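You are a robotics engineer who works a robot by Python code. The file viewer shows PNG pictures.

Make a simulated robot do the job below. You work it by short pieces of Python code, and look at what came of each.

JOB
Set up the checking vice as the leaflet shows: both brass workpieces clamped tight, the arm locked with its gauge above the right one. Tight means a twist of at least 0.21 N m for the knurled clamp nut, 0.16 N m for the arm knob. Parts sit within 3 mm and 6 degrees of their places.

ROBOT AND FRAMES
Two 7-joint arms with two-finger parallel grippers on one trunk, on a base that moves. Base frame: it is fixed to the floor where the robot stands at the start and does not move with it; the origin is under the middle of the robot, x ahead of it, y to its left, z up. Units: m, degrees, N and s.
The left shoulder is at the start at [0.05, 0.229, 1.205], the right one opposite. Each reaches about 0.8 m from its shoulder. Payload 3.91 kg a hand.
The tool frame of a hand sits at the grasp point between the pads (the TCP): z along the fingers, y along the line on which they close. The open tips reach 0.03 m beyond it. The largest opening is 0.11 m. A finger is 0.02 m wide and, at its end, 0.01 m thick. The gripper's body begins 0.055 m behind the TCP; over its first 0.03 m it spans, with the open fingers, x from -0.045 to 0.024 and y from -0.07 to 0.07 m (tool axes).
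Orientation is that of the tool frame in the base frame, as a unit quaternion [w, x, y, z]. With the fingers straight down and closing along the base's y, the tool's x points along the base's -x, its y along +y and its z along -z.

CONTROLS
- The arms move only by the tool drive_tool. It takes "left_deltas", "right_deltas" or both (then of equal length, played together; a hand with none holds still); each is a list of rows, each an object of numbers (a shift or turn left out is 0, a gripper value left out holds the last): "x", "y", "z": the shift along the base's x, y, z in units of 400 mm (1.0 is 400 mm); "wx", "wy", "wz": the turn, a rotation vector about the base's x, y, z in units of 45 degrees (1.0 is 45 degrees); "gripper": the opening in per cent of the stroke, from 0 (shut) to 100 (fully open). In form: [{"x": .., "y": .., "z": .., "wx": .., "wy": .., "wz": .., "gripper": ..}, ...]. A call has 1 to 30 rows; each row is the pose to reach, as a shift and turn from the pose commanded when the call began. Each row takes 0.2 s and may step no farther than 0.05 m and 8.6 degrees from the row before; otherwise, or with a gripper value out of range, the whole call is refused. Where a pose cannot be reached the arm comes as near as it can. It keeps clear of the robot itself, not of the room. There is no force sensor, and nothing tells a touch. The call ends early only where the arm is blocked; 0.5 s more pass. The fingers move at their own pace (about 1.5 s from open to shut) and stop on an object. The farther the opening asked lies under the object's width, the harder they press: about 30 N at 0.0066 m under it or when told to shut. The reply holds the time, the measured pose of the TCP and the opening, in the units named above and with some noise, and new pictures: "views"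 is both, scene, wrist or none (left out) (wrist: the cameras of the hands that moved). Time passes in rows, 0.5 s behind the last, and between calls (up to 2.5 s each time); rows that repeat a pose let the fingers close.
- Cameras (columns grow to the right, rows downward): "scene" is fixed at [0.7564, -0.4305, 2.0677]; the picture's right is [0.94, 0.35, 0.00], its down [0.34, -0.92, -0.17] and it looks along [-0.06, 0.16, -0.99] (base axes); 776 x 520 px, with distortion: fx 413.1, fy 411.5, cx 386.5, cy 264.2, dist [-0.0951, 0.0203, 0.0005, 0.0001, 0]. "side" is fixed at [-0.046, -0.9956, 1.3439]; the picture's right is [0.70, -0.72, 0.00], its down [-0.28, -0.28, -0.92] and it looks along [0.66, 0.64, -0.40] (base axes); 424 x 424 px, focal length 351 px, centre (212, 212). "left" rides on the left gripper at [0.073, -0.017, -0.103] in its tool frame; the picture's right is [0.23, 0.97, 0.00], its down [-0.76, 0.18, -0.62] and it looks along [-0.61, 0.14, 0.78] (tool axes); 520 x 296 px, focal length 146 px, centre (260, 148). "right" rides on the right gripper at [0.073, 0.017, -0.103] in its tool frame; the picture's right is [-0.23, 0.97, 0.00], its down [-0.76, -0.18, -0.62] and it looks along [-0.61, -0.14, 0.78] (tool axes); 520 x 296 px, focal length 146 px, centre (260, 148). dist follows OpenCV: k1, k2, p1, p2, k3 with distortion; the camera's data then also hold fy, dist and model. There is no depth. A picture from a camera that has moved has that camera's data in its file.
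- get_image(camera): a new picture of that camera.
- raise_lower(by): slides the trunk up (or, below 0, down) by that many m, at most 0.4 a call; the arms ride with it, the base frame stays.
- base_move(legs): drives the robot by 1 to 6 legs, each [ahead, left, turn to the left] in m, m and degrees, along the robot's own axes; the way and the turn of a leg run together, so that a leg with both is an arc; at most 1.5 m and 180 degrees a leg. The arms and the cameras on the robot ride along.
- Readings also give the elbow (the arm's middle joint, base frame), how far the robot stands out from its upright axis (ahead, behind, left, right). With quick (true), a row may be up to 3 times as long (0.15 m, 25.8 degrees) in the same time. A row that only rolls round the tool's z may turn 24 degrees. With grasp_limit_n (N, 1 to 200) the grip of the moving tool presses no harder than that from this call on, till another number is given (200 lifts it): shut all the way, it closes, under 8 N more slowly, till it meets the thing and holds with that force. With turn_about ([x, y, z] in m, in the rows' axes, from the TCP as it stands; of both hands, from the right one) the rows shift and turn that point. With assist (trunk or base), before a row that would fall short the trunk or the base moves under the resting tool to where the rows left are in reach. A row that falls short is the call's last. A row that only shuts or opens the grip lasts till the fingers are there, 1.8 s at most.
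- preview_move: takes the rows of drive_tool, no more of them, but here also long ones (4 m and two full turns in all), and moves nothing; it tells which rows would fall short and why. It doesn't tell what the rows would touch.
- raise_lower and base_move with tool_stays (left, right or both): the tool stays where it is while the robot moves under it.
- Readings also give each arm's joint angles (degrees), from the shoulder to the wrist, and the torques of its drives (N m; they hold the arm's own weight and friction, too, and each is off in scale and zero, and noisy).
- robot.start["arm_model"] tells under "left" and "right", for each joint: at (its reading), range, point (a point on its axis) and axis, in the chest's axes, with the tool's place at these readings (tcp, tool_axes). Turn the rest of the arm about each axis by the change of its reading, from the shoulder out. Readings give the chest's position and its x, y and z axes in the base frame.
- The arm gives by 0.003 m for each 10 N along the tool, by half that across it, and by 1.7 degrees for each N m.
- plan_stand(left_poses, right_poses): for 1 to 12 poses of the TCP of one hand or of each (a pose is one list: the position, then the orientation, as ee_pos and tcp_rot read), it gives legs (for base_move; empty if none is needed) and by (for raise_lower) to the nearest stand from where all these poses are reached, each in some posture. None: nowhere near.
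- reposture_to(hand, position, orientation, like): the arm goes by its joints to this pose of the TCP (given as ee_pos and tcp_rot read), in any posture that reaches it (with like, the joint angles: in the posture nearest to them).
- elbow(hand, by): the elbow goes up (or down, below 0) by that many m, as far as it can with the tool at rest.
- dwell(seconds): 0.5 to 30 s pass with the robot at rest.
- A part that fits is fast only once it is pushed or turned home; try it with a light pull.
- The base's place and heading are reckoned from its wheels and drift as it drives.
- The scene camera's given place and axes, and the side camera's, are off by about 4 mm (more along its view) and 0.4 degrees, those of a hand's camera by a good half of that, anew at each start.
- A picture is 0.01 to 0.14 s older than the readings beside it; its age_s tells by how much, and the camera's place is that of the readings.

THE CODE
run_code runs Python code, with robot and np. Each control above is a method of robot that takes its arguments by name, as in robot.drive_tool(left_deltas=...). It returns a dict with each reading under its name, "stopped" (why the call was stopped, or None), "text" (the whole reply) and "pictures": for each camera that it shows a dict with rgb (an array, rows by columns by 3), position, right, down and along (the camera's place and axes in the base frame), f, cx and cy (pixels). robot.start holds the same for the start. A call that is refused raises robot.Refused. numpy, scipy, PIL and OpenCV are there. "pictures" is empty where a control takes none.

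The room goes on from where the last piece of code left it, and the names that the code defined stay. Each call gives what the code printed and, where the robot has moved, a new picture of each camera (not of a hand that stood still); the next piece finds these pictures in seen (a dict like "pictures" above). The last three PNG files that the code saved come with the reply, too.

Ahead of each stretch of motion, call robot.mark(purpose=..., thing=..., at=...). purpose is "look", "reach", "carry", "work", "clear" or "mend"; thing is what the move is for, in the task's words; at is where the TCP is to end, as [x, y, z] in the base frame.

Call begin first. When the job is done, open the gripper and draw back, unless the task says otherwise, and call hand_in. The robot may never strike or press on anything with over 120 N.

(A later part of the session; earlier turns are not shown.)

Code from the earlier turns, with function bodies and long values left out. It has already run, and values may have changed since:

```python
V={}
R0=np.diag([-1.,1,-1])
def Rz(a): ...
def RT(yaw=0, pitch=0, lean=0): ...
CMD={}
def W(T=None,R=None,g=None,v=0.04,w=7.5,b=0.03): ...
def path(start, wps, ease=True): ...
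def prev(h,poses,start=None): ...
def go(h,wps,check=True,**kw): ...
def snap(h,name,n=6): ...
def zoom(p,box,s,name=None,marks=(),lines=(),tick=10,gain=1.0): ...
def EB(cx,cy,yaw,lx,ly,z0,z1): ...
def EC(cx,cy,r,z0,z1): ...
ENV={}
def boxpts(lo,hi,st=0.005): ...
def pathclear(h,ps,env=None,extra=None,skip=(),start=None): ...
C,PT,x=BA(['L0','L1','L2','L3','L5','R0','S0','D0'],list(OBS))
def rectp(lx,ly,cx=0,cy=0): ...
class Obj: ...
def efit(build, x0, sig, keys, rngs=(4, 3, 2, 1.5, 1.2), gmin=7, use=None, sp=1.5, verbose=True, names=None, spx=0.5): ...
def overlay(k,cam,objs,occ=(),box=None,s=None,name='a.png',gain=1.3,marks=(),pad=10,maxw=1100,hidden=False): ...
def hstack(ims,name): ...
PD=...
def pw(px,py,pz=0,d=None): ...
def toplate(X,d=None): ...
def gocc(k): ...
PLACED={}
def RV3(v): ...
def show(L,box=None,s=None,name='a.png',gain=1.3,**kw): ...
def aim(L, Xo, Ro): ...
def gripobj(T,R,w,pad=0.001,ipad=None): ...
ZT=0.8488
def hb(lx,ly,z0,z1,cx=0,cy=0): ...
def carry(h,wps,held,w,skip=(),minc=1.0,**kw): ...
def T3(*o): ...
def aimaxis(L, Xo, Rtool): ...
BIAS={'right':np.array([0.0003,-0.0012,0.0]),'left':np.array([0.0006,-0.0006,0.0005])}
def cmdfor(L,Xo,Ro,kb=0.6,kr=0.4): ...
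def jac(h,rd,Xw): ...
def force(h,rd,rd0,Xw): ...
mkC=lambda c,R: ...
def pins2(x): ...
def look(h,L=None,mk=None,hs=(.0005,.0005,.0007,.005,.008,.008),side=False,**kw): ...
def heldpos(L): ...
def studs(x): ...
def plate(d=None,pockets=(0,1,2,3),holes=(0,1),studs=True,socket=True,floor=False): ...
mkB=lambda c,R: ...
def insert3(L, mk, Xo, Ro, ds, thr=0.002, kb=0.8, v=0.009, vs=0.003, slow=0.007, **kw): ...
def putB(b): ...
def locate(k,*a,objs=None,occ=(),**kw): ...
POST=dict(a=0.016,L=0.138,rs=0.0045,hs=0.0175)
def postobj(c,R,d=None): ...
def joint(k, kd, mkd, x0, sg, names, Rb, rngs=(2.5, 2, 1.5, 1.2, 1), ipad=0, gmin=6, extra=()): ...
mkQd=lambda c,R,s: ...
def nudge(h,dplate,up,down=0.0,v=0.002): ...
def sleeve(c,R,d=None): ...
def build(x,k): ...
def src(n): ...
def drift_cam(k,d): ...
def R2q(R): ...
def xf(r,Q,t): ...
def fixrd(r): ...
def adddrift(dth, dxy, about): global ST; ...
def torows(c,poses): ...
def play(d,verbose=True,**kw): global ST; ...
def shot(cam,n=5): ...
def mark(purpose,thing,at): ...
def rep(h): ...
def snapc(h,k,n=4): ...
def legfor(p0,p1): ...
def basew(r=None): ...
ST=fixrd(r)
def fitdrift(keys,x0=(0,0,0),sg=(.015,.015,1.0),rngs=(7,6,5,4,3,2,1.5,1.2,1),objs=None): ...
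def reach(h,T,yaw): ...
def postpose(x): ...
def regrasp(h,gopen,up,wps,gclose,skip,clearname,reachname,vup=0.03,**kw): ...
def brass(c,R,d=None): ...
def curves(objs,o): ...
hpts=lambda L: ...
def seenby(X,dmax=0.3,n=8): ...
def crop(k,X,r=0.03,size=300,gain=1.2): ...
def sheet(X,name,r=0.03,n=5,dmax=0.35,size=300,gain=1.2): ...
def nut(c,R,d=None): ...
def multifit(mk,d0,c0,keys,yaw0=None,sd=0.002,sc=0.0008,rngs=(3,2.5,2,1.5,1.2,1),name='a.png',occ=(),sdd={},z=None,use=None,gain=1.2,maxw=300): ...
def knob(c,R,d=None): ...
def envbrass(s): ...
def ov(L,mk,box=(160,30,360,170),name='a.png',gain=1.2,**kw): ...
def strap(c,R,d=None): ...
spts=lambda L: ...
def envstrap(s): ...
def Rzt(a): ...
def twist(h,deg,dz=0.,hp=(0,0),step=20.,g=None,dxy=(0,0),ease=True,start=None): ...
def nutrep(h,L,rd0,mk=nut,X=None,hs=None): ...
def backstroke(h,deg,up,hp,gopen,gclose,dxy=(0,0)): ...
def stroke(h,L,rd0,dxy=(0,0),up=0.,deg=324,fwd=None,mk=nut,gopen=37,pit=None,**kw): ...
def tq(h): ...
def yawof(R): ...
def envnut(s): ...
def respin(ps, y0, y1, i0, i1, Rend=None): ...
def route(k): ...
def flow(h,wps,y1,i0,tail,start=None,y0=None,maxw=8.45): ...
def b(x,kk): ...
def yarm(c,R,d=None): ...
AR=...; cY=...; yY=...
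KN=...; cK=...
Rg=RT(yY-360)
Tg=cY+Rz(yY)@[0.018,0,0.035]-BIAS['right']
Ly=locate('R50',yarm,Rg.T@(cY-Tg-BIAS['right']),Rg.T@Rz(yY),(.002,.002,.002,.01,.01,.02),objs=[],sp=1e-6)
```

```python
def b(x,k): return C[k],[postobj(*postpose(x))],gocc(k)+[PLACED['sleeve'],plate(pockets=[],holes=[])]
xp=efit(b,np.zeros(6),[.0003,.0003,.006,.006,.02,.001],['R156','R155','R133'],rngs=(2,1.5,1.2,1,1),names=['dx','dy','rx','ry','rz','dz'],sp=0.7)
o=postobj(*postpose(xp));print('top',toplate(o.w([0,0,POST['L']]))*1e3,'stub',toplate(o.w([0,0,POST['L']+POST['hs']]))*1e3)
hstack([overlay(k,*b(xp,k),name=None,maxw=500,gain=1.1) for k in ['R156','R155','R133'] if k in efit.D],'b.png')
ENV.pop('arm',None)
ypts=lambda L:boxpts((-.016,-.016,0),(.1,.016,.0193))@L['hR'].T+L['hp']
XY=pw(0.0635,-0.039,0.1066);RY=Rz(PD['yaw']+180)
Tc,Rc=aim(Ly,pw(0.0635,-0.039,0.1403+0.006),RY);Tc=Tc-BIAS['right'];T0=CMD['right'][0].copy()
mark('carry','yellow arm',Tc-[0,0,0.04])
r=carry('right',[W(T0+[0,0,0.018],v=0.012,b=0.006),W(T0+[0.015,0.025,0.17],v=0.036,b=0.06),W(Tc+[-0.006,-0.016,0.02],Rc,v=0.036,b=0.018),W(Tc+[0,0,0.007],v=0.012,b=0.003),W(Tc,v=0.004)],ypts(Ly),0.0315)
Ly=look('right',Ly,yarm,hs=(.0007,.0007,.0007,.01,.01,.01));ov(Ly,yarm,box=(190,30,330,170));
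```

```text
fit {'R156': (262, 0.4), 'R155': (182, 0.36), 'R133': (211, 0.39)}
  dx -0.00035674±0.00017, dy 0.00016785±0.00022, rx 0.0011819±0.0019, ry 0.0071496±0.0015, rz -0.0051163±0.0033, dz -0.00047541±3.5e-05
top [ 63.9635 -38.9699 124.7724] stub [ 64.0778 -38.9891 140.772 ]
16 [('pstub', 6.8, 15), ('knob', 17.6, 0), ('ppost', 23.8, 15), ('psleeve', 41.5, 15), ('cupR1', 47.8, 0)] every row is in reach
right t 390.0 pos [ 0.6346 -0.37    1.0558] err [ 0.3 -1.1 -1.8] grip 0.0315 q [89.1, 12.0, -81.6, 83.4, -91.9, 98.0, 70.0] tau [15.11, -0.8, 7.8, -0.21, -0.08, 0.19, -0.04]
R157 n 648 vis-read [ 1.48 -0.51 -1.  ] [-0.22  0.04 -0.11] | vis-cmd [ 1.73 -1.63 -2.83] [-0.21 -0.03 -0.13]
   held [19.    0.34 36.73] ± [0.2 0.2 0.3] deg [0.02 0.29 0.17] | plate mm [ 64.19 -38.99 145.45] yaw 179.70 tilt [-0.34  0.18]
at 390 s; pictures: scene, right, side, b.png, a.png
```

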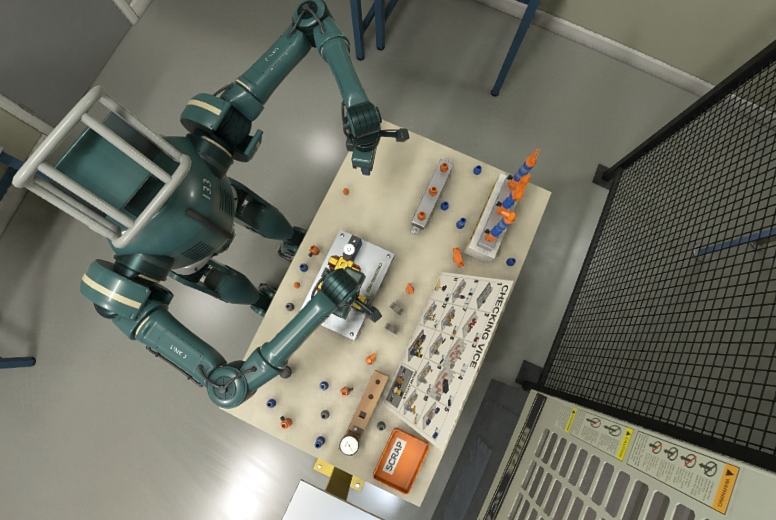

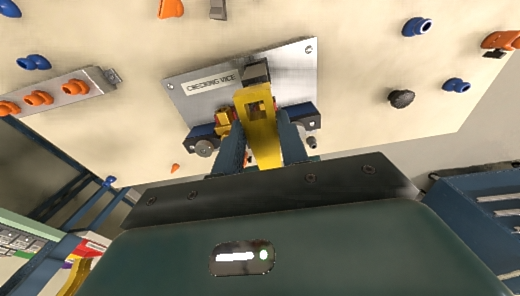

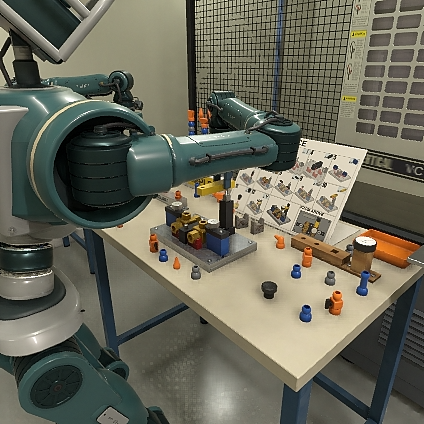

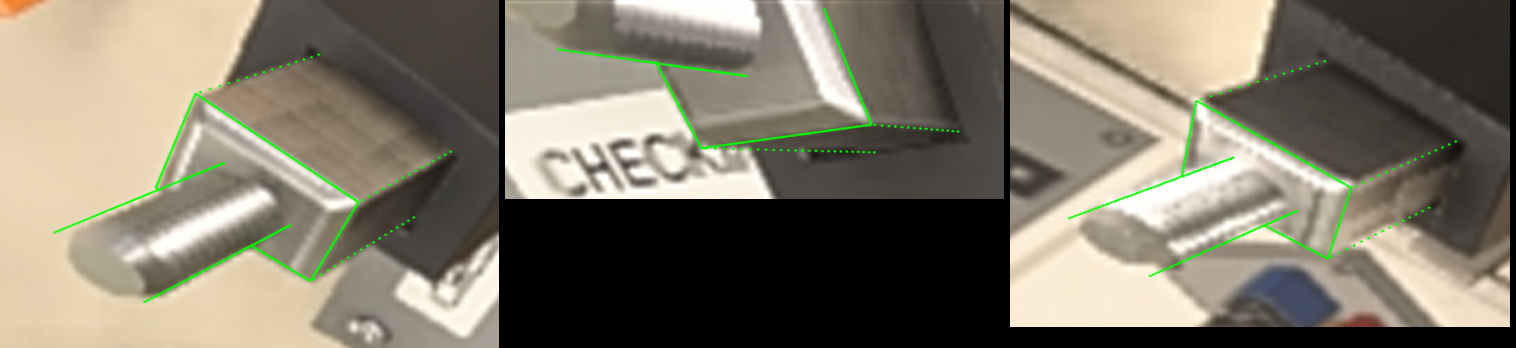

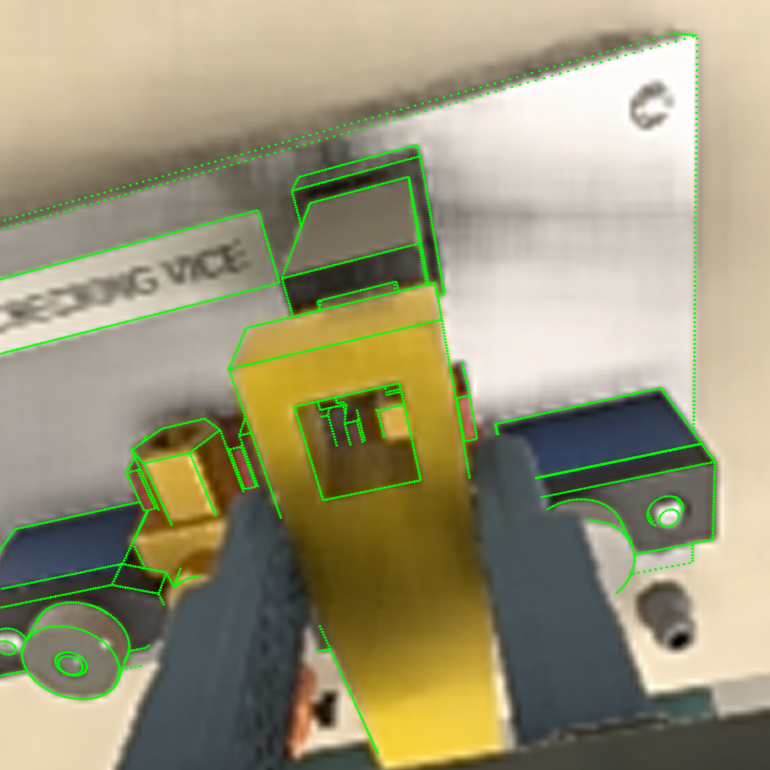

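```python
Xo=pw(0.0637,-0.039,0.1245);rd0=ST;HS=(.0007,.0007,.0007,.01,.01,.01)
Tc,Rc=cmdfor(Ly,Xo,RY,kb=0.7)
go('right',[W(Tc+[0,0,0.003],Rc,v=0.007,b=0.001),W(Tc-[0,0,0.006],v=0.003)],check=False)
Ly=look('right',Ly,yarm,hs=HS);e=toplate(heldpos(Ly));F=force('right',ST,rd0,Xo)[0];print(F.round(1))
if e[2]<0.1205 and F[2]<4:
    go('right',[W(CMD['right'][0]-[0,0,e[2]-0.1066+0.0022],v=0.003)],check=False)
    Ly=look('right',Ly,yarm,hs=HS);print(force('right',ST,rd0,Xo)[0].round(1))
ov(Ly,yarm,box=(190,30,330,170));
```

```text
right t 391.6 pos [ 0.6343 -0.3699  1.0291] err [ 0.1 -0.9 -1.4] grip 0.0315 q [86.7, 12.4, -83.2, 83.8, -93.9, 95.6, 69.4] tau [15.28, -0.8, 7.53, 0.47, -0.24, 0.1, -0.01]
R158 n 712 vis-read [ 2.04 -1.46 -0.22] [-0.22  0.07 -0.05] | vis-cmd [ 2.15 -2.32 -1.6 ] [-0.22 -0.33  0.11]
   held [19.1   0.37 36.45] ± [0.1 0.1 0.3] deg [-0.05  0.05 -0.12] | plate mm [ 64.61 -39.64 119.81] yaw -179.72 tilt [-0.38  0.16]
[-0.7 -0.1  0.3]
right t 393.3 pos [ 0.6341 -0.37    1.0163] err [-0.1 -1.   1.2] grip 0.0315 q [85.5, 12.4, -84.0, 83.9, -95.0, 94.4, 69.4] tau [14.6, -0.86, 6.29, -0.04, -0.32, 0.03, -0.02]
R159 n 727 vis-read [ 1.66 -0.74 -0.53] [-0.23  0.06 -0.05] | vis-cmd [ 1.58 -1.7   0.7 ] [-0.16 -0.38  0.12]
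   held [19.16  0.54 36.05] ± [0.1 0.1 0.4] deg [-0.04 -0.32 -0.05] | plate mm [ 64.08 -39.19 107.11] yaw -179.65 tilt [-0.11  0.13]
[-1.6 -0.2  3.4]
at 393 s; pictures: scene, right, side, a.png
```

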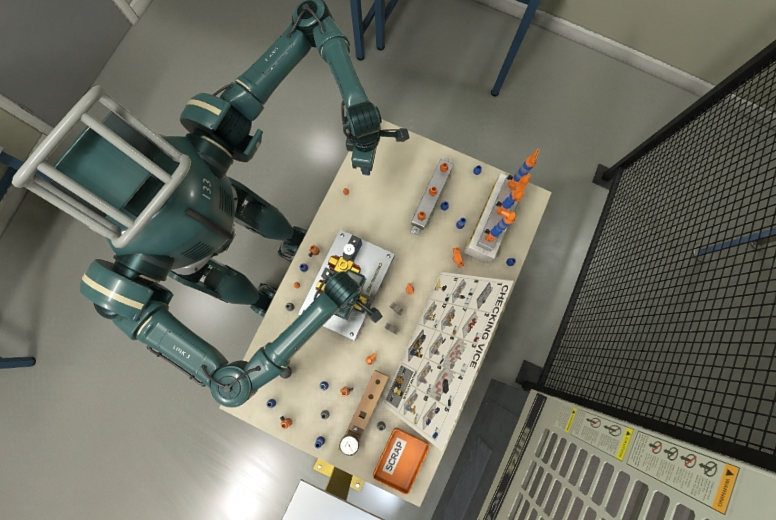

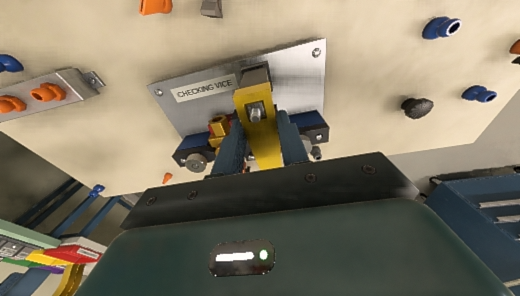

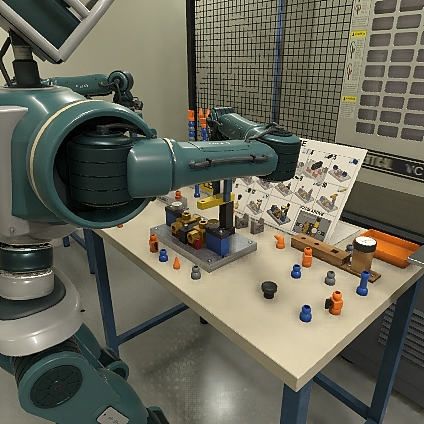

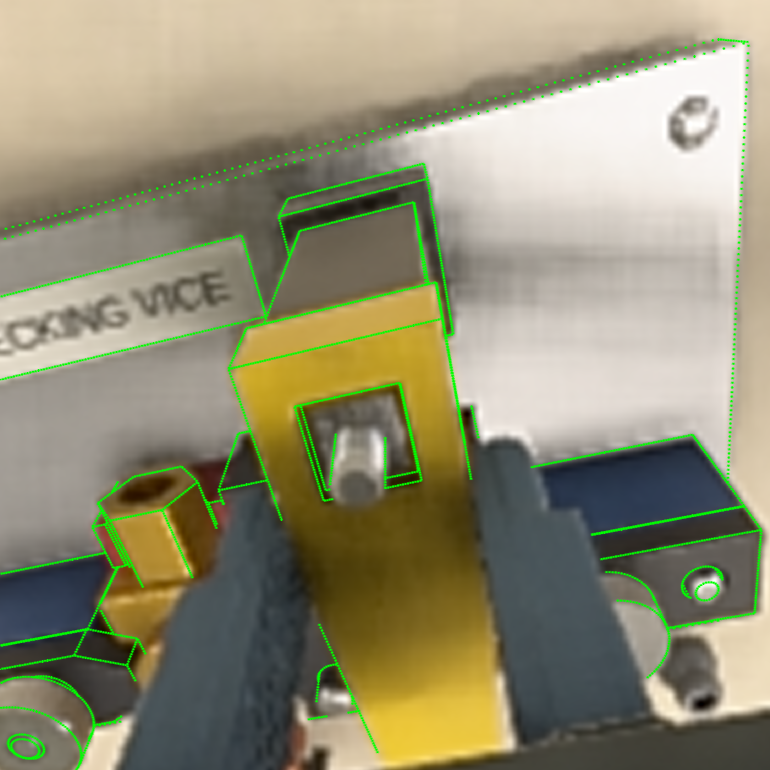

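```python
XYc=pw(0.0635-0.042,-0.039,0.1066)
T0=CMD['right'][0].copy();st=[T0,CMD['right'][1],45];y0=yawof(st[1]);y0=y0-360 if y0>0 else y0
TgK=np.r_[cK[:2],ZT+0.017+0.03]-BIAS['right'];T1=T0+[0,0,0.05]
ps1=[tuple(st)]+path(st,[W(T1,v=0.018)])
PLACED['yarm']=yarm(XY+[0,0,0.0004],RY);ENV['pyarm']=EB(XYc[0],XYc[1],PD['yaw'],0.117,0.0325,XYc[2],XYc[2]+0.0198)
ps=flow('right',[W([0.56,-0.54,1.05],v=0.034,b=0.05),W(TgK+[0,0.004,0.07],v=0.03,b=0.025),W(TgK+[0,0,0.016],v=0.018,b=0.003),W(TgK,v=0.005)],-68,0,4,y0=y0,start=list(ps1[-1]))
pc=pathclear('right',ps1+ps,skip=('table','knob'),start=st);print(len(ps),pc,prev('right',ps1+ps))
if pc[0][1]>4:
    mark('clear','yellow arm',T1);play({'right':ps1},verbose=False)
    snapc('right','R51');L51=locate('R51')
    mark('reach','arm knob',TgK);play({'right':ps+[(ps[-1][0],ps[-1][1],0)]})
    snapc('right','R52');Lk=locate('R52',knob,np.array([0,0,0.047]),R0.T,(.002,.002,.002,.01,.01,1e-6),objs=[],sp=1e-6);show(Lk,maxw=600,gain=1.8)
    def b(x,k): return C[k],[yarm(pw(0.0635+x[0],-0.039+x[1],0.1066+x[2]),RY@RV3(x[3:6]))],gocc(k)+[PLACED['post']]
    x=efit(b,np.zeros(6),[.001,.001,.001,.02,.03,.03],['R51'],rngs=(2,1.5,1,1),names='x y z rx ry rz'.split(),sp=1);overlay('R51',*b(x,'R51'),name='b.png',maxw=700)
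```

```text
20 [('pyarm', 6.9, 0), ('psleeve', 10.2, 0), ('ppost', 15.3, 0), ('pstub', 21.3, 0), ('pnut-1', 52.7, 0)] every row is in reach
R51 n 432 vis-read [ 1.88 -0.17 -0.1 ] [-0.22  0.03 -0.  ] | vis-cmd [ 0.02 -2.86 -0.88] [-0.31 -0.15  0.22]
right t 399.8 pos [ 0.5177 -0.6235  0.8961] err [-0.2  0.9 -1.5] grip 0.0342 q [70.1, 62.6, -89.6, 116.4, -106.1, 78.6, -62.6] tau [9.26, 1.24, 6.53, 1.75, -0.05, 0.09, 0.01]
R52 n 116 vis-read [ 0.8 -1.5 -1.2] [-0.2   0.03  0.08] | vis-cmd [ 0.57 -0.58 -2.7 ] [-0.2   0.05 -0.01]
   held [-0.49  0.15 47.26] ± [0.3 0.2 0.4] deg [-0.11  0.16  0.  ] | plate mm [ -49.38 -302.87  -25.02] yaw -62.98 tilt [0.01 0.02]
fit {'R51': (311, 0.13)}
  x -0.0012262±0.00016, y -0.00012836±0.00023, z 0.0012005±0.00043, rx -0.0044252±0.012, ry 0.053095±0.0038, rz 0.0012441±0.0016
at 400 s; pictures: scene, right, side, a.png, b.png
```

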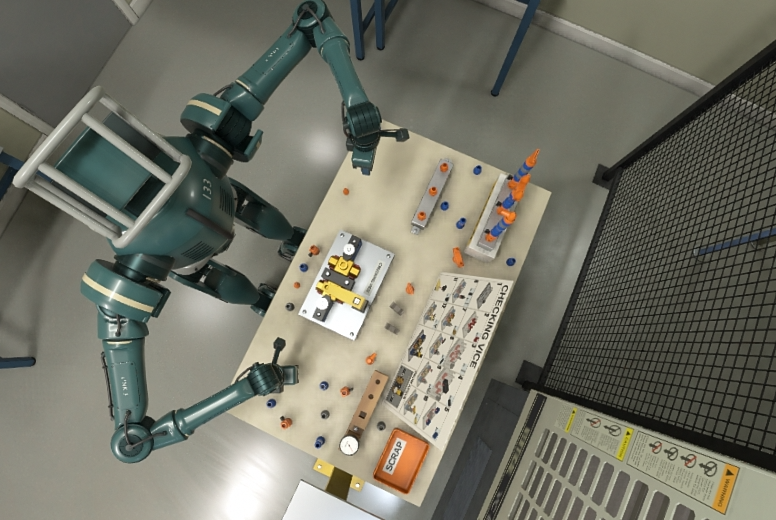

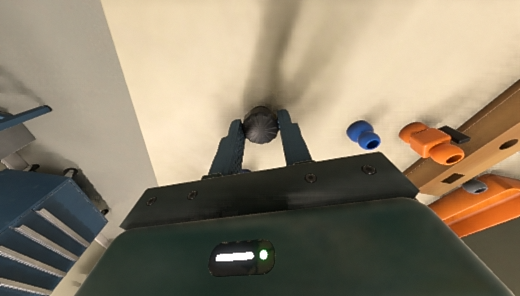

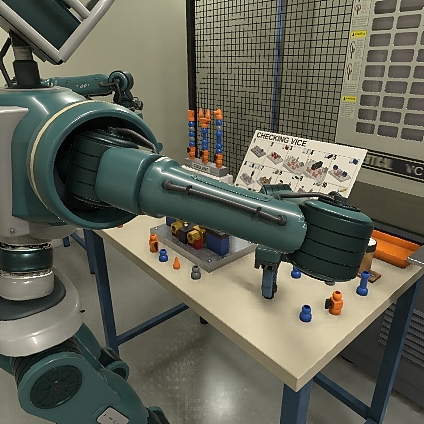

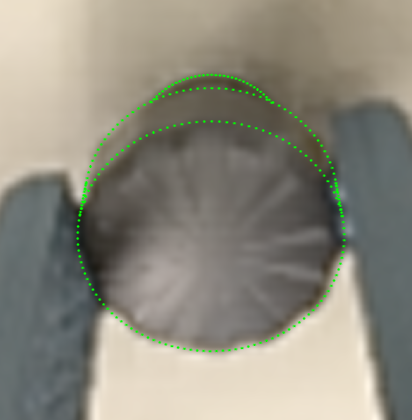

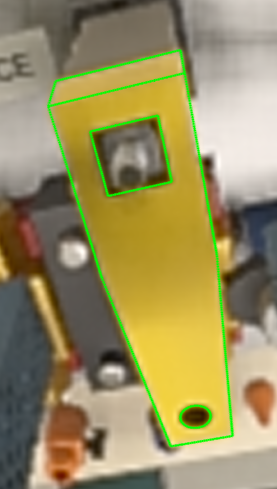

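```python
xa=x.copy();ARMo=yarm(pw(0.0635+xa[0],-0.039+xa[1],0.1066+xa[2]),RY@RV3(xa[3:6]));PLACED['yarm']=ARMo
snapc('left','L53',8);LO=locate('L53');snap('side','D53',8);C['D53']=C['D0'];snap('scene','S53',8);C['S53']=C['S0']
def stubobj(x):
    c,R=postpose(x);o=Obj(c,R);o.cyl(0,0,0.0038,POST['L'],POST['L']+0.0148,e='v');o.cyl(0,0,0.0031,POST['L'],POST['L']+0.0155,e='t');o.prism(rectp(0.0125,0.0125),POST['L']-0.003,POST['L'],e='t');return o
def b(x,k): return C[k],[stubobj(x)],gocc(k)+[ARMo]
x0=np.array([0,0,0,-0.01,0,-0.0004])
hstack([overlay(k,*b(x0,k),name=None,s=14,pad=10,gain=1.2) for k in ['R51','L53','S53']],'a.png')
xs=efit(b,x0,[.0001,.0001,.008,.008,.01,.0003],['R51','L53'],rngs=(1.2,1,1),names=['dx','dy','rx','ry','rz','dz'],sp=0.5)
o=stubobj(xs);print('stub',toplate(o.w([0,0,POST['L']+POST['hs']]))*1e3)
hstack([overlay(k,*b(xs,k),name=None,s=14,pad=10,gain=1.2) for k in ['R51','L53']]+[zoom(V['R51'],(242,72,270,102),14,None)],'b.png')
```

```text
L53 n 418 vis-read [ 2.27 -2.36 -1.97] [-0.15  0.03 -0.07] | vis-cmd [ 1.55 -3.13 -0.47] [-0.13 -0.19 -0.15]
fit {'R51': (124, 0.38), 'L53': (85, 0.16)}
  dx 4.3909e-06±9.9e-05, dy 1.0545e-06±9.9e-05, rx 0.0029741±0.0011, ry -0.013202±0.001, rz -0.00058501±0.0091, dz -0.0001085±0.00014
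stub [ 61.7827 -39.3863 140.3966]
at 400 s; pictures: a.png, b.png
```

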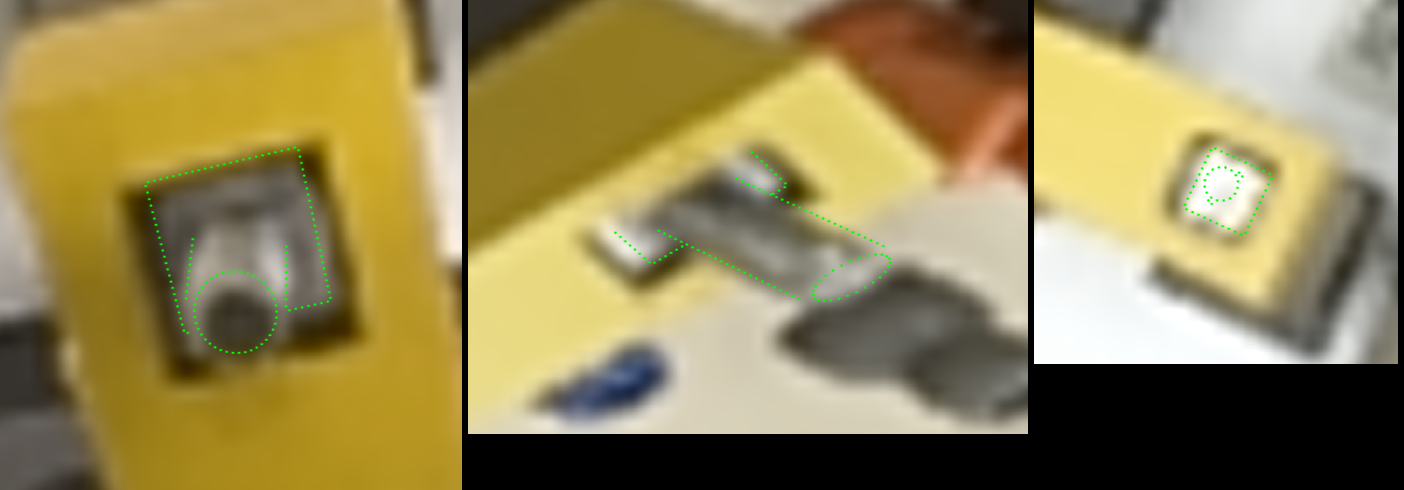

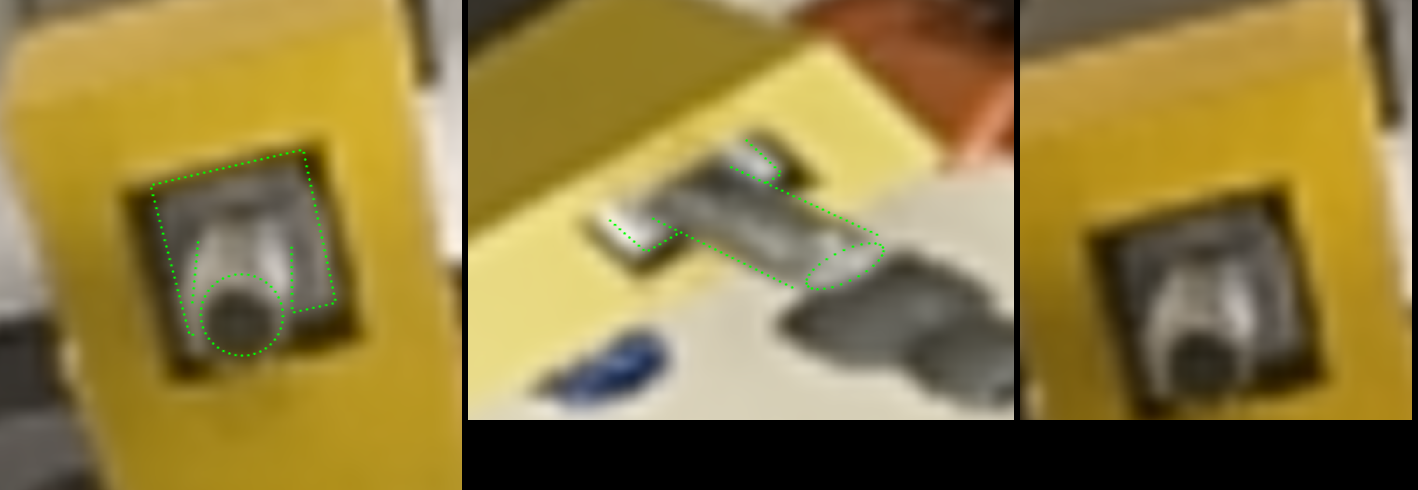

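```python
STB=pw(0.0617,-0.0392,0.1404);ENV.pop('knob',None)
Rn=RT(42);Tc=STB+[0,0,0.0055]-Rn@Lk['hp']-BIAS['right'];T0=CMD['right'][0].copy()
ps=flow('right',[W(T0+[0,0,0.018],v=0.012,b=0.006),W(T0+[0.02,0.04,0.17],v=0.036,b=0.06),W(Tc+[-0.008,-0.018,0.02],v=0.036,b=0.018),W(Tc+[0,0,0.007],v=0.012,b=0.003),W(Tc,v=0.004)],42,1,2)
pc=pathclear('right',[(a,b_,31) for a,b_,_ in ps],extra=hb(0.024,0.024,0.02,0.047),skip=('table',),start=[T0,CMD['right'][1],31]);print(len(ps),pc,prev('right',ps))
if pc[0][1]>2:
    mark('carry','arm knob',Tc-[0,0,0.014]);play({'right':ps})
    Lk=look('right',Lk,knob,hs=(.0007,.0007,.0007,.005,.005,1e-6));ov(Lk,knob,box=(190,30,330,170),gain=1.5)
    snapc('left','L54',8);LO=locate('L54')
    def b(x,k): return C[k],[knob(heldpos(Lk)+x[:3],0),stubobj(xs)],gocc(k)+[gripobj(Lk['T'],Lk['R'],0.034),ARMo]
    overlay('L54',*b(np.zeros(3),'L54'),name='b.png',maxw=900,gain=1.5,pad=12)
```

```text
18 [('pstub', 6.6, 17), ('pyarm', 21.6, 17), ('ppost', 23.6, 17), ('psleeve', 41.4, 17), ('cupR2', 67.4, 1)] every row is in reach
right t 403.9 pos [ 0.6506 -0.3722  1.066 ] err [-0.3 -0.9 -1.6] grip 0.0346 q [90.6, 10.6, -81.8, 78.6, -91.1, 98.5, -160.2] tau [15.64, -1.04, 7.36, -0.09, -0.06, 0.23, -0.14]
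R160 n 451 vis-read [ 0.58 -1.1   0.68] [-0.19  0.05 -0.07] | vis-cmd [ 0.24 -2.   -0.94] [-0.48  0.23  0.1 ]
   held [-0.46  0.31 47.24] ± [0.2 0.1 0.4] deg [ 0.05  0.06 -0.  ] | plate mm [ 60.36 -39.82 146.77] yaw 47.13 tilt [0.37 0.62]
L54 n 420 vis-read [ 2.26 -2.31 -1.84] [-0.14  0.03 -0.07] | vis-cmd [ 1.54 -3.08 -0.34] [-0.13 -0.2  -0.14]
at 404 s; pictures: scene, right, side, a.png, b.png
```

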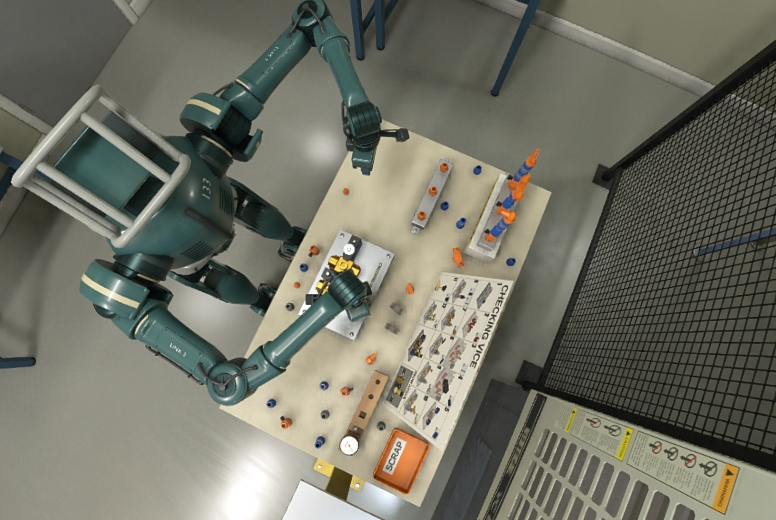

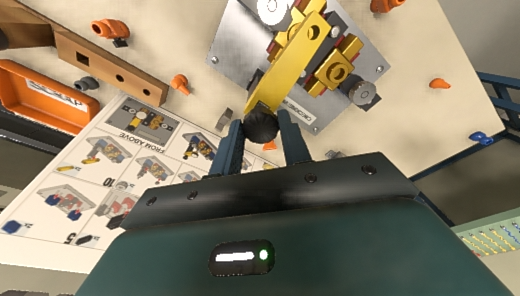

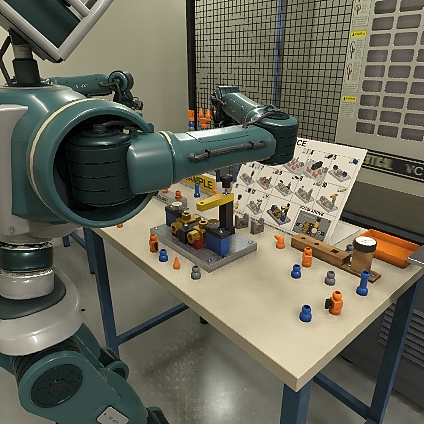

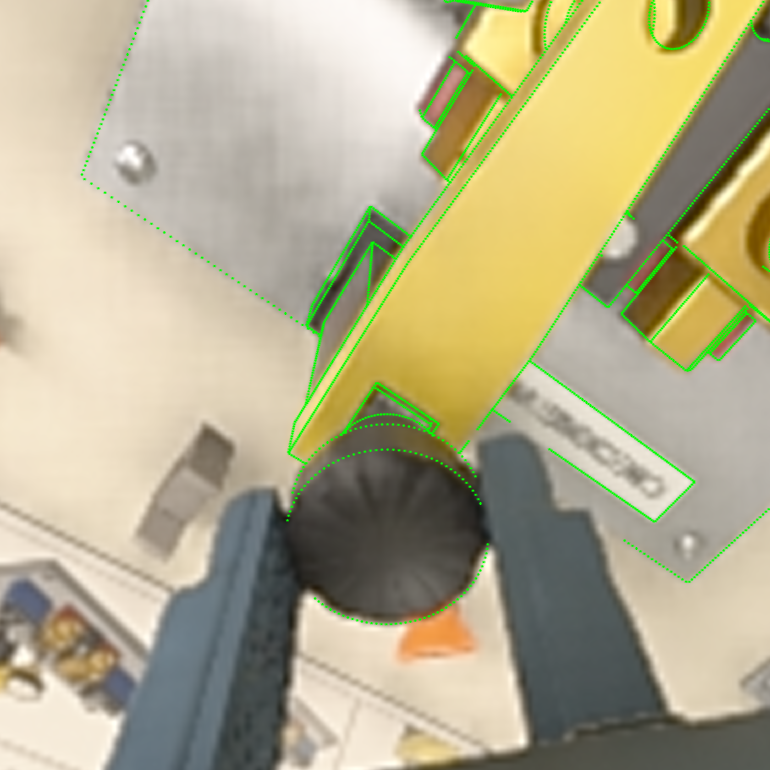

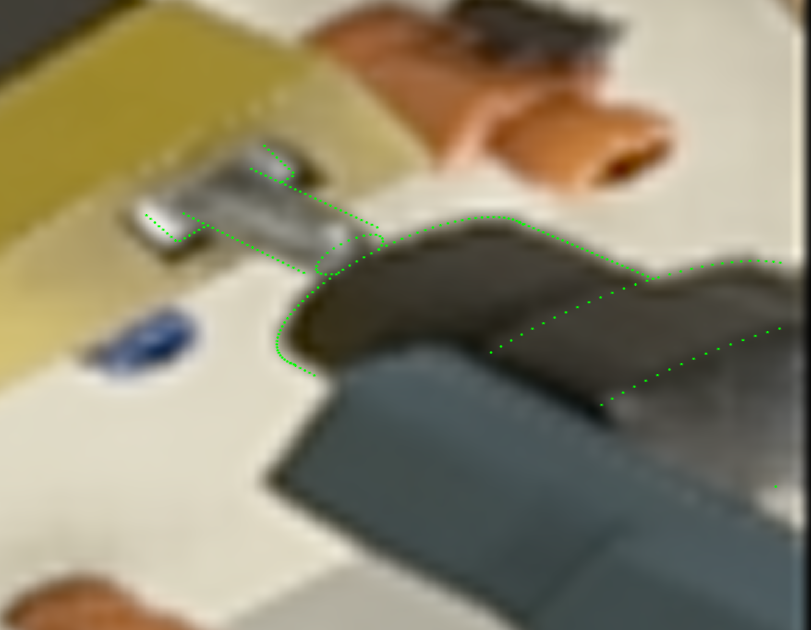

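```python
rd0=ST;Ro=aimaxis(Lk,STB,Lk['R']);Tc,Rc=cmdfor(Lk,STB,Ro,kb=0.75,kr=0.7)
go('right',[W([Tc[0],Tc[1],Tc[2]+0.0025],Rc,v=0.002,w=2,b=0),W(Tc-[0,0,0.0045],v=0.0025)],check=False)
Lk=nutrep('right',Lk,rd0,mk=knob);e=toplate(heldpos(Lk));F=force('right',ST,rd0,STB)[0]
if e[2]<0.1375 and F[2]<2.5:
    go('right',[W(CMD['right'][0]+Rz(PD['yaw'])@[0.0004,0,-0.005],v=0.0025)],check=False);Lk=nutrep('right',Lk,rd0,mk=knob)
ov(Lk,knob,box=(190,30,330,170),gain=1.5);
```

```text
right t 405.4 pos [ 0.65   -0.3723  1.056 ] err [-1.7 -1.  -1. ] grip 0.0346 q [89.5, 11.0, -82.3, 79.0, -91.9, 97.0, -160.3] tau [15.21, -0.07, 7.0, 0.63, -0.13, 0.1, -0.03]
R161 at [ 61.83 -38.85 136.12] held [-0.37  0.35 47.19] F [-0.5 -0.2  1.2] vis-cmd [ 0.9 -1.6 -1. ] rot err [-0.05  0.3  -0.1 ] j7 -160.3 tau7 -0.03
right t 406.4 pos [ 0.6509 -0.3716  1.0524] err [-1.2 -0.2  0.4] grip 0.0346 q [89.2, 11.0, -82.6, 79.1, -92.3, 96.6, -160.3] tau [13.91, -0.65, 6.16, 0.22, 0.05, 0.06, -0.12]
R162 at [ 61.99 -39.21 132.1 ] held [-0.31  0.3  47.13] F [-0.  -0.7  4.1] vis-cmd [ 0.5 -1.8 -0.1] rot err [ 0.09  0.24 -0.11] j7 -160.3 tau7 -0.12
at 406 s; pictures: scene, right, side, a.png
```

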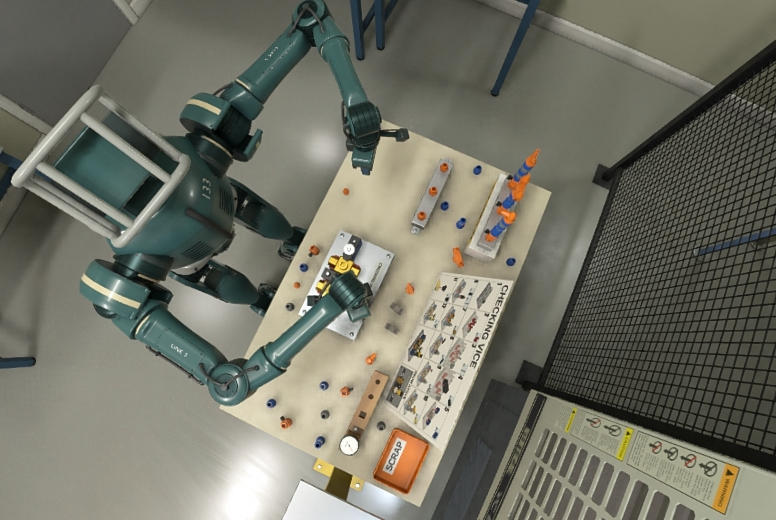

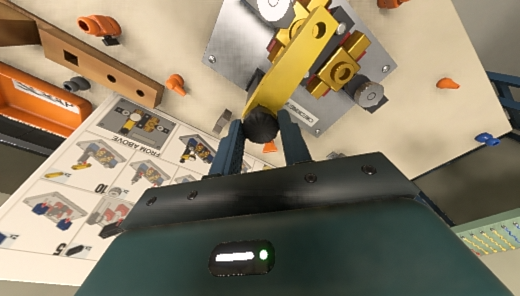

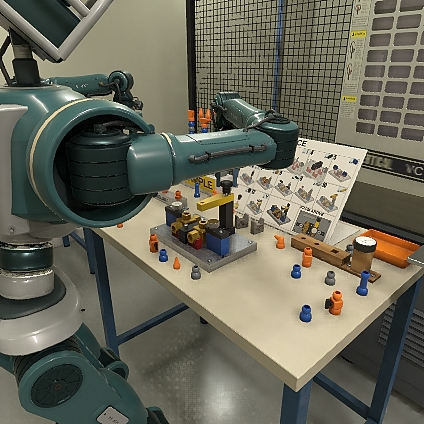

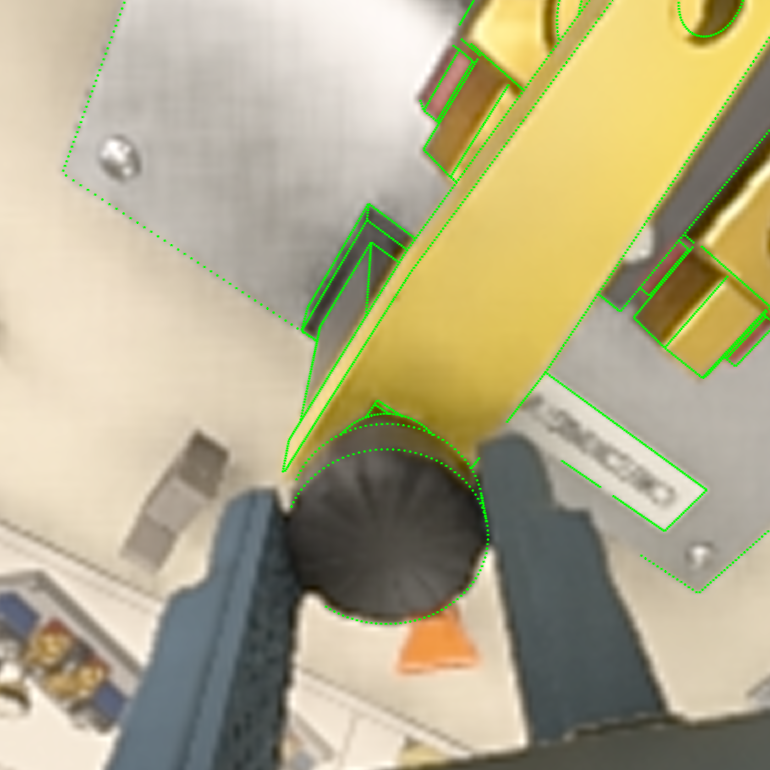

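```python
mark('work','arm knob',CMD['right'][0]-[0,0,0.005])
play({'right':twist('right',322,0.0018,(-0.0003,0),step=22,dxy=(0.001,0))})
Lk=nutrep('right',Lk,rd0,mk=knob);ov(Lk,knob,box=(170,20,350,170),gain=1.5);
```

```text
right t 410.1 pos [ 0.6532 -0.3709  1.0516] err [-0.1  0.5  1.4] grip 0.0346 q [85.7, 10.3, -77.8, 78.5, -96.4, 100.0, 161.2] tau [12.76, -0.13, 5.45, 0.86, -0.11, 0.0, 0.04]
R163 at [ 63.21 -39.36 130.93] held [-0.35  0.21 47.24] F [-0.6 -0.6  6.6] vis-cmd [ 0.8 -2.   0.7] rot err [-0.26  0.1   0.09] j7 161.2 tau7 0.04
at 410 s; pictures: scene, right, side, a.png
```

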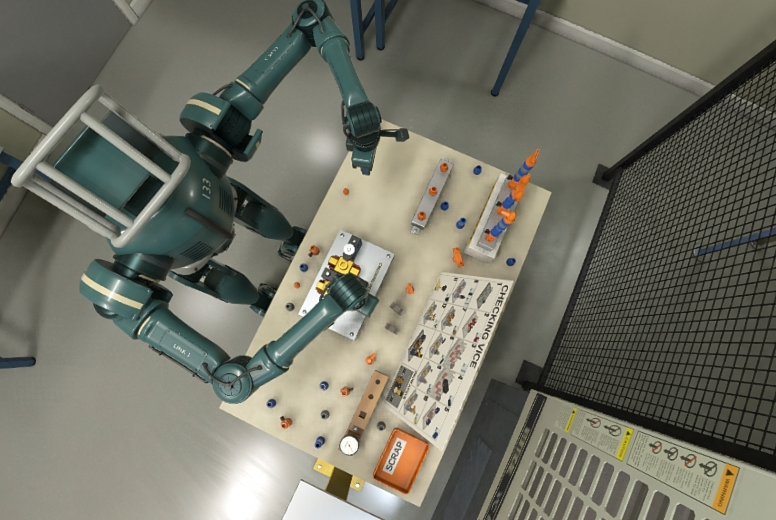

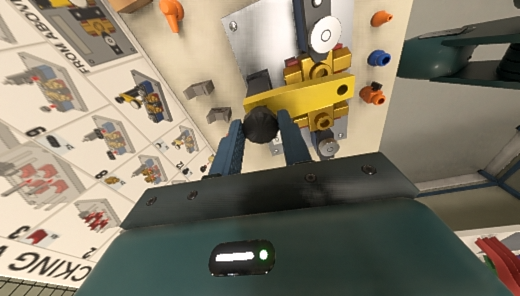

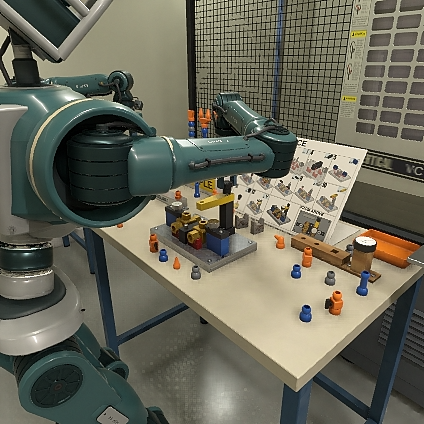

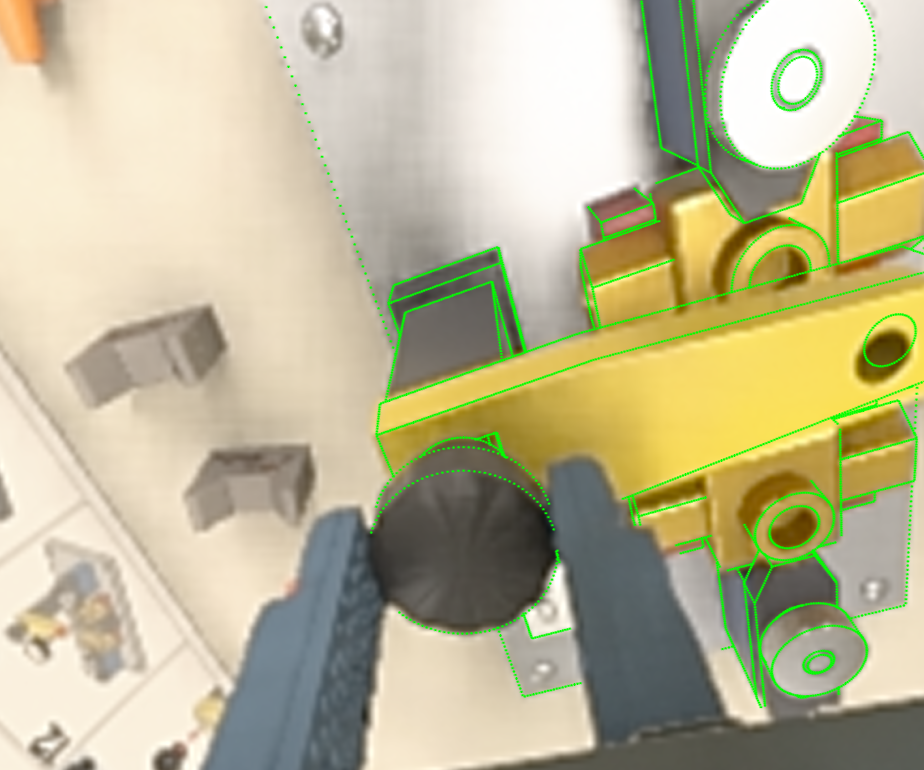

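```python
def armfit(keys,x0=None,name='b.png',occ=()):
    def b(x,k): return C[k],[yarm(pw(0.0635+x[0],-0.039+x[1],0.1066+x[2]),RY@RV3(x[3:6]))],gocc(k)+list(occ)
    x=efit(b,xa if x0 is None else x0,[.002,.002,.001,.02,.04,.05],keys,rngs=(4,3,2,1.5,1,1),verbose=False,sp=1);o=b(x,keys[0])[1][0]
    print('arm: square hole',(toplate(o.c)*1e3).round(2),'round hole (top)',(toplate(o.w([AR['p'],0,AR['H']]))*1e3).round(2),'deg',np.degrees(x[3:6]).round(2),'±',np.degrees(efit.sd[3:6]).round(2))
    if name: hstack([overlay(k,*b(x,k),name=None,maxw=700) for k in keys if k in efit.D],name)
    return x,o
xa,ARMo=armfit([Lk['k']],occ=[knob(heldpos(Lk),0)],name=None);PLACED['yarm']=ARMo
Lk=stroke('right',Lk,rd0,up=0.0022,deg=320,mk=knob,gopen=42)
for i in range(2):
    if ST['stopped'] or abs(ST['right_joint torques'][6])>0.15 or toplate(heldpos(Lk))[2]<0.1283: break
    Lk=stroke('right',Lk,rd0,deg=320,mk=knob,gopen=42)
xa,ARMo=armfit([Lk['k']],occ=[knob(heldpos(Lk),0)]);PLACED['yarm']=ARMo
ov(Lk,knob,box=(170,20,350,170),gain=1.5);
```

```text
arm: square hole [ 63.49 -39.3  108.  ] round hole (top) [-25.88 -36.82 123.16] deg [ 0.47  2.66 -1.51] ± [0.24 0.51 0.19]
t 418.2 grip 0.0346 [15.51, -1.0, 7.04, 0.43, 0.01, 0.49, 0.0]
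R164 at [ 63.21 -39.84 130.24] held [-0.14  0.28 47.04] F [0.9 0.8 0.1] vis-cmd [ 0.5 -2.2 -1.3] rot err [0.23 0.16 0.06] j7 161.7 tau7 0.0
t 426.4 grip 0.0346 [14.21, 0.4, 6.5, 0.9, -0.3, 0.12, 0.06]
R165 at [ 63.17 -40.71 129.13] held [ 0.6   0.38 47.49] F [-1.   0.2  3.2] vis-cmd [ 0.8 -2.4 -0.9] rot err [-0.02  0.12 -0.08] j7 161.4 tau7 0.06
t 434.3 grip 0.0345 [14.27, 0.04, 6.78, 0.01, -0.56, -0.03, 0.11]
R166 at [ 64.12 -39.81 127.7 ] held [-0.23  0.32 47.73] F [-2.3  0.1  3.2] vis-cmd [ 1.9 -2.3 -0.9] rot err [-0.36  0.24 -0.07] j7 161.0 tau7 0.11
arm: square hole [ 64.18 -39.75 107.93] round hole (top) [-24.99 -37.21 124.25] deg [ 0.54  1.91 -1.53] ± [0.23 0.51 0.2 ]
at 434 s; pictures: scene, side, b.png, a.png
```

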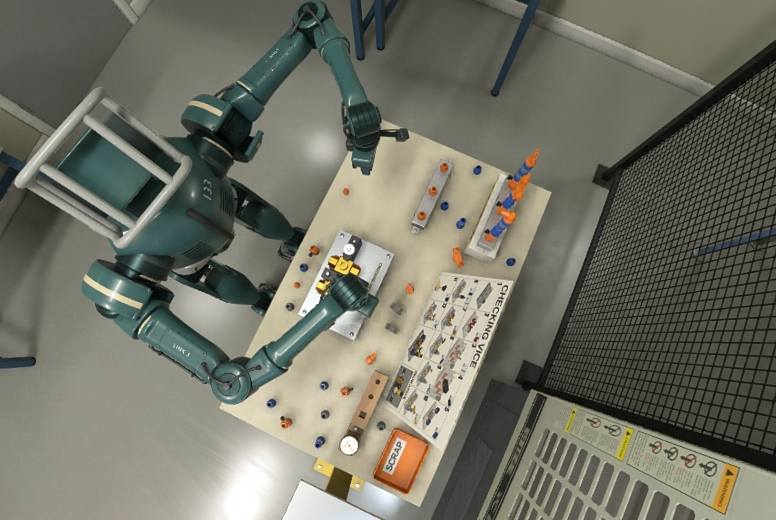

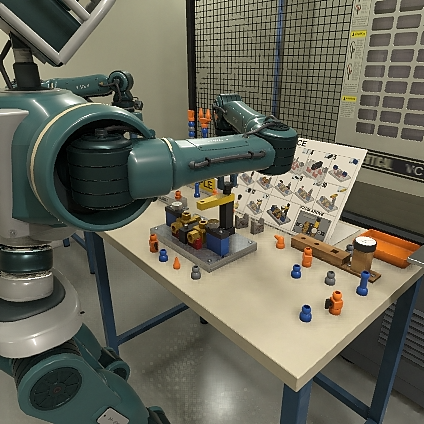

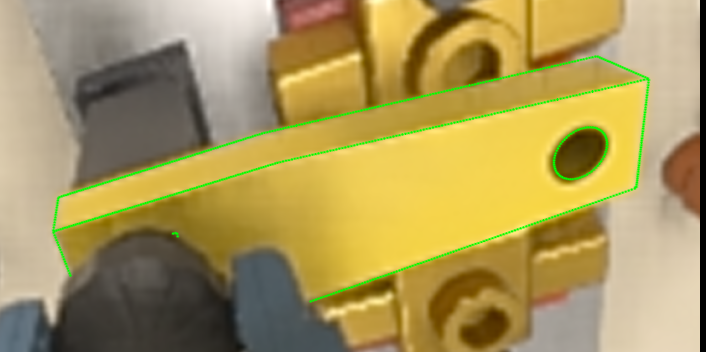

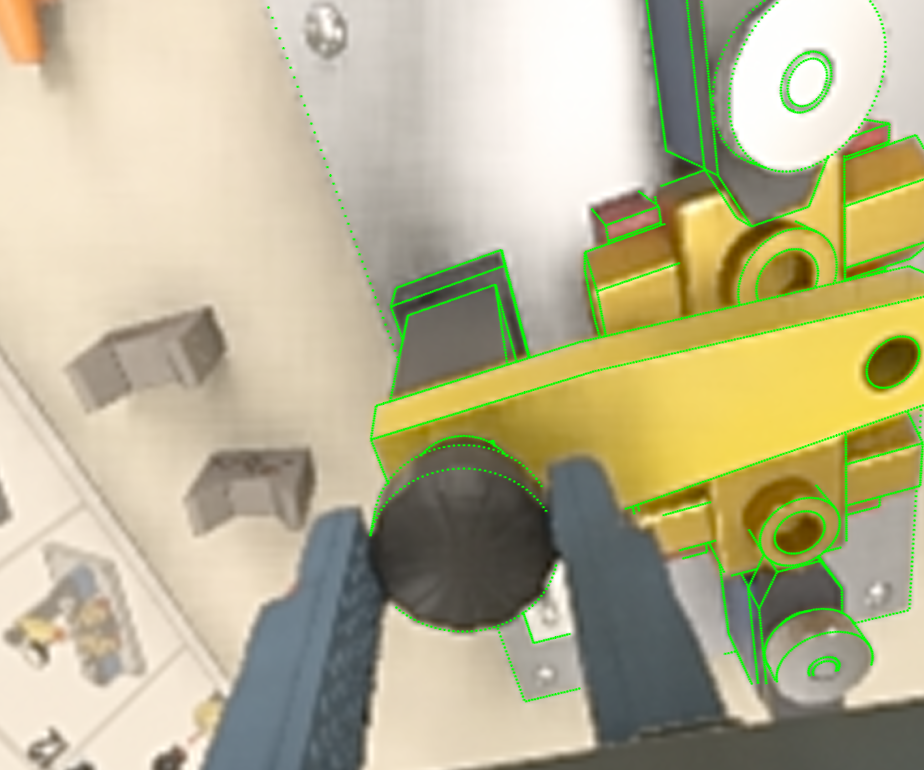

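```python
Lk=stroke('right',Lk,rd0,deg=320,fwd=60,mk=knob,gopen=42,up=0.0004,dxy=(-0.0004,0.0003));t7=tq('right')
xa,ARMo=armfit([Lk['k']],occ=[knob(heldpos(Lk),0)]);PLACED['yarm']=ARMo
```

```text
t 440.1 grip 0.0345 [14.93, -0.25, 7.25, -0.4, -0.35, 0.33, 0.0]
R167 at [ 63.67 -38.49 127.05] held [-0.88  0.45 47.79] F [-0.9  1.   1. ] vis-cmd [ 0.5 -1.4 -1.7] rot err [-0.05  0.19 -0.11] j7 -98.5 tau7 0.0
t 440.1 j7 -98.5 tau7 0.0 lag -0.01 grip 0.0345 tau [14.93, -0.25, 7.25, -0.4, -0.35, 0.33]
arm: square hole [ 63.43 -42.06 105.56] round hole (top) [-25.83 -36.73 120.64] deg [ 6.53  2.52 -2.17] ± [0.21 0.63 0.1 ]
at 440 s; pictures: scene, right, side, b.png
```

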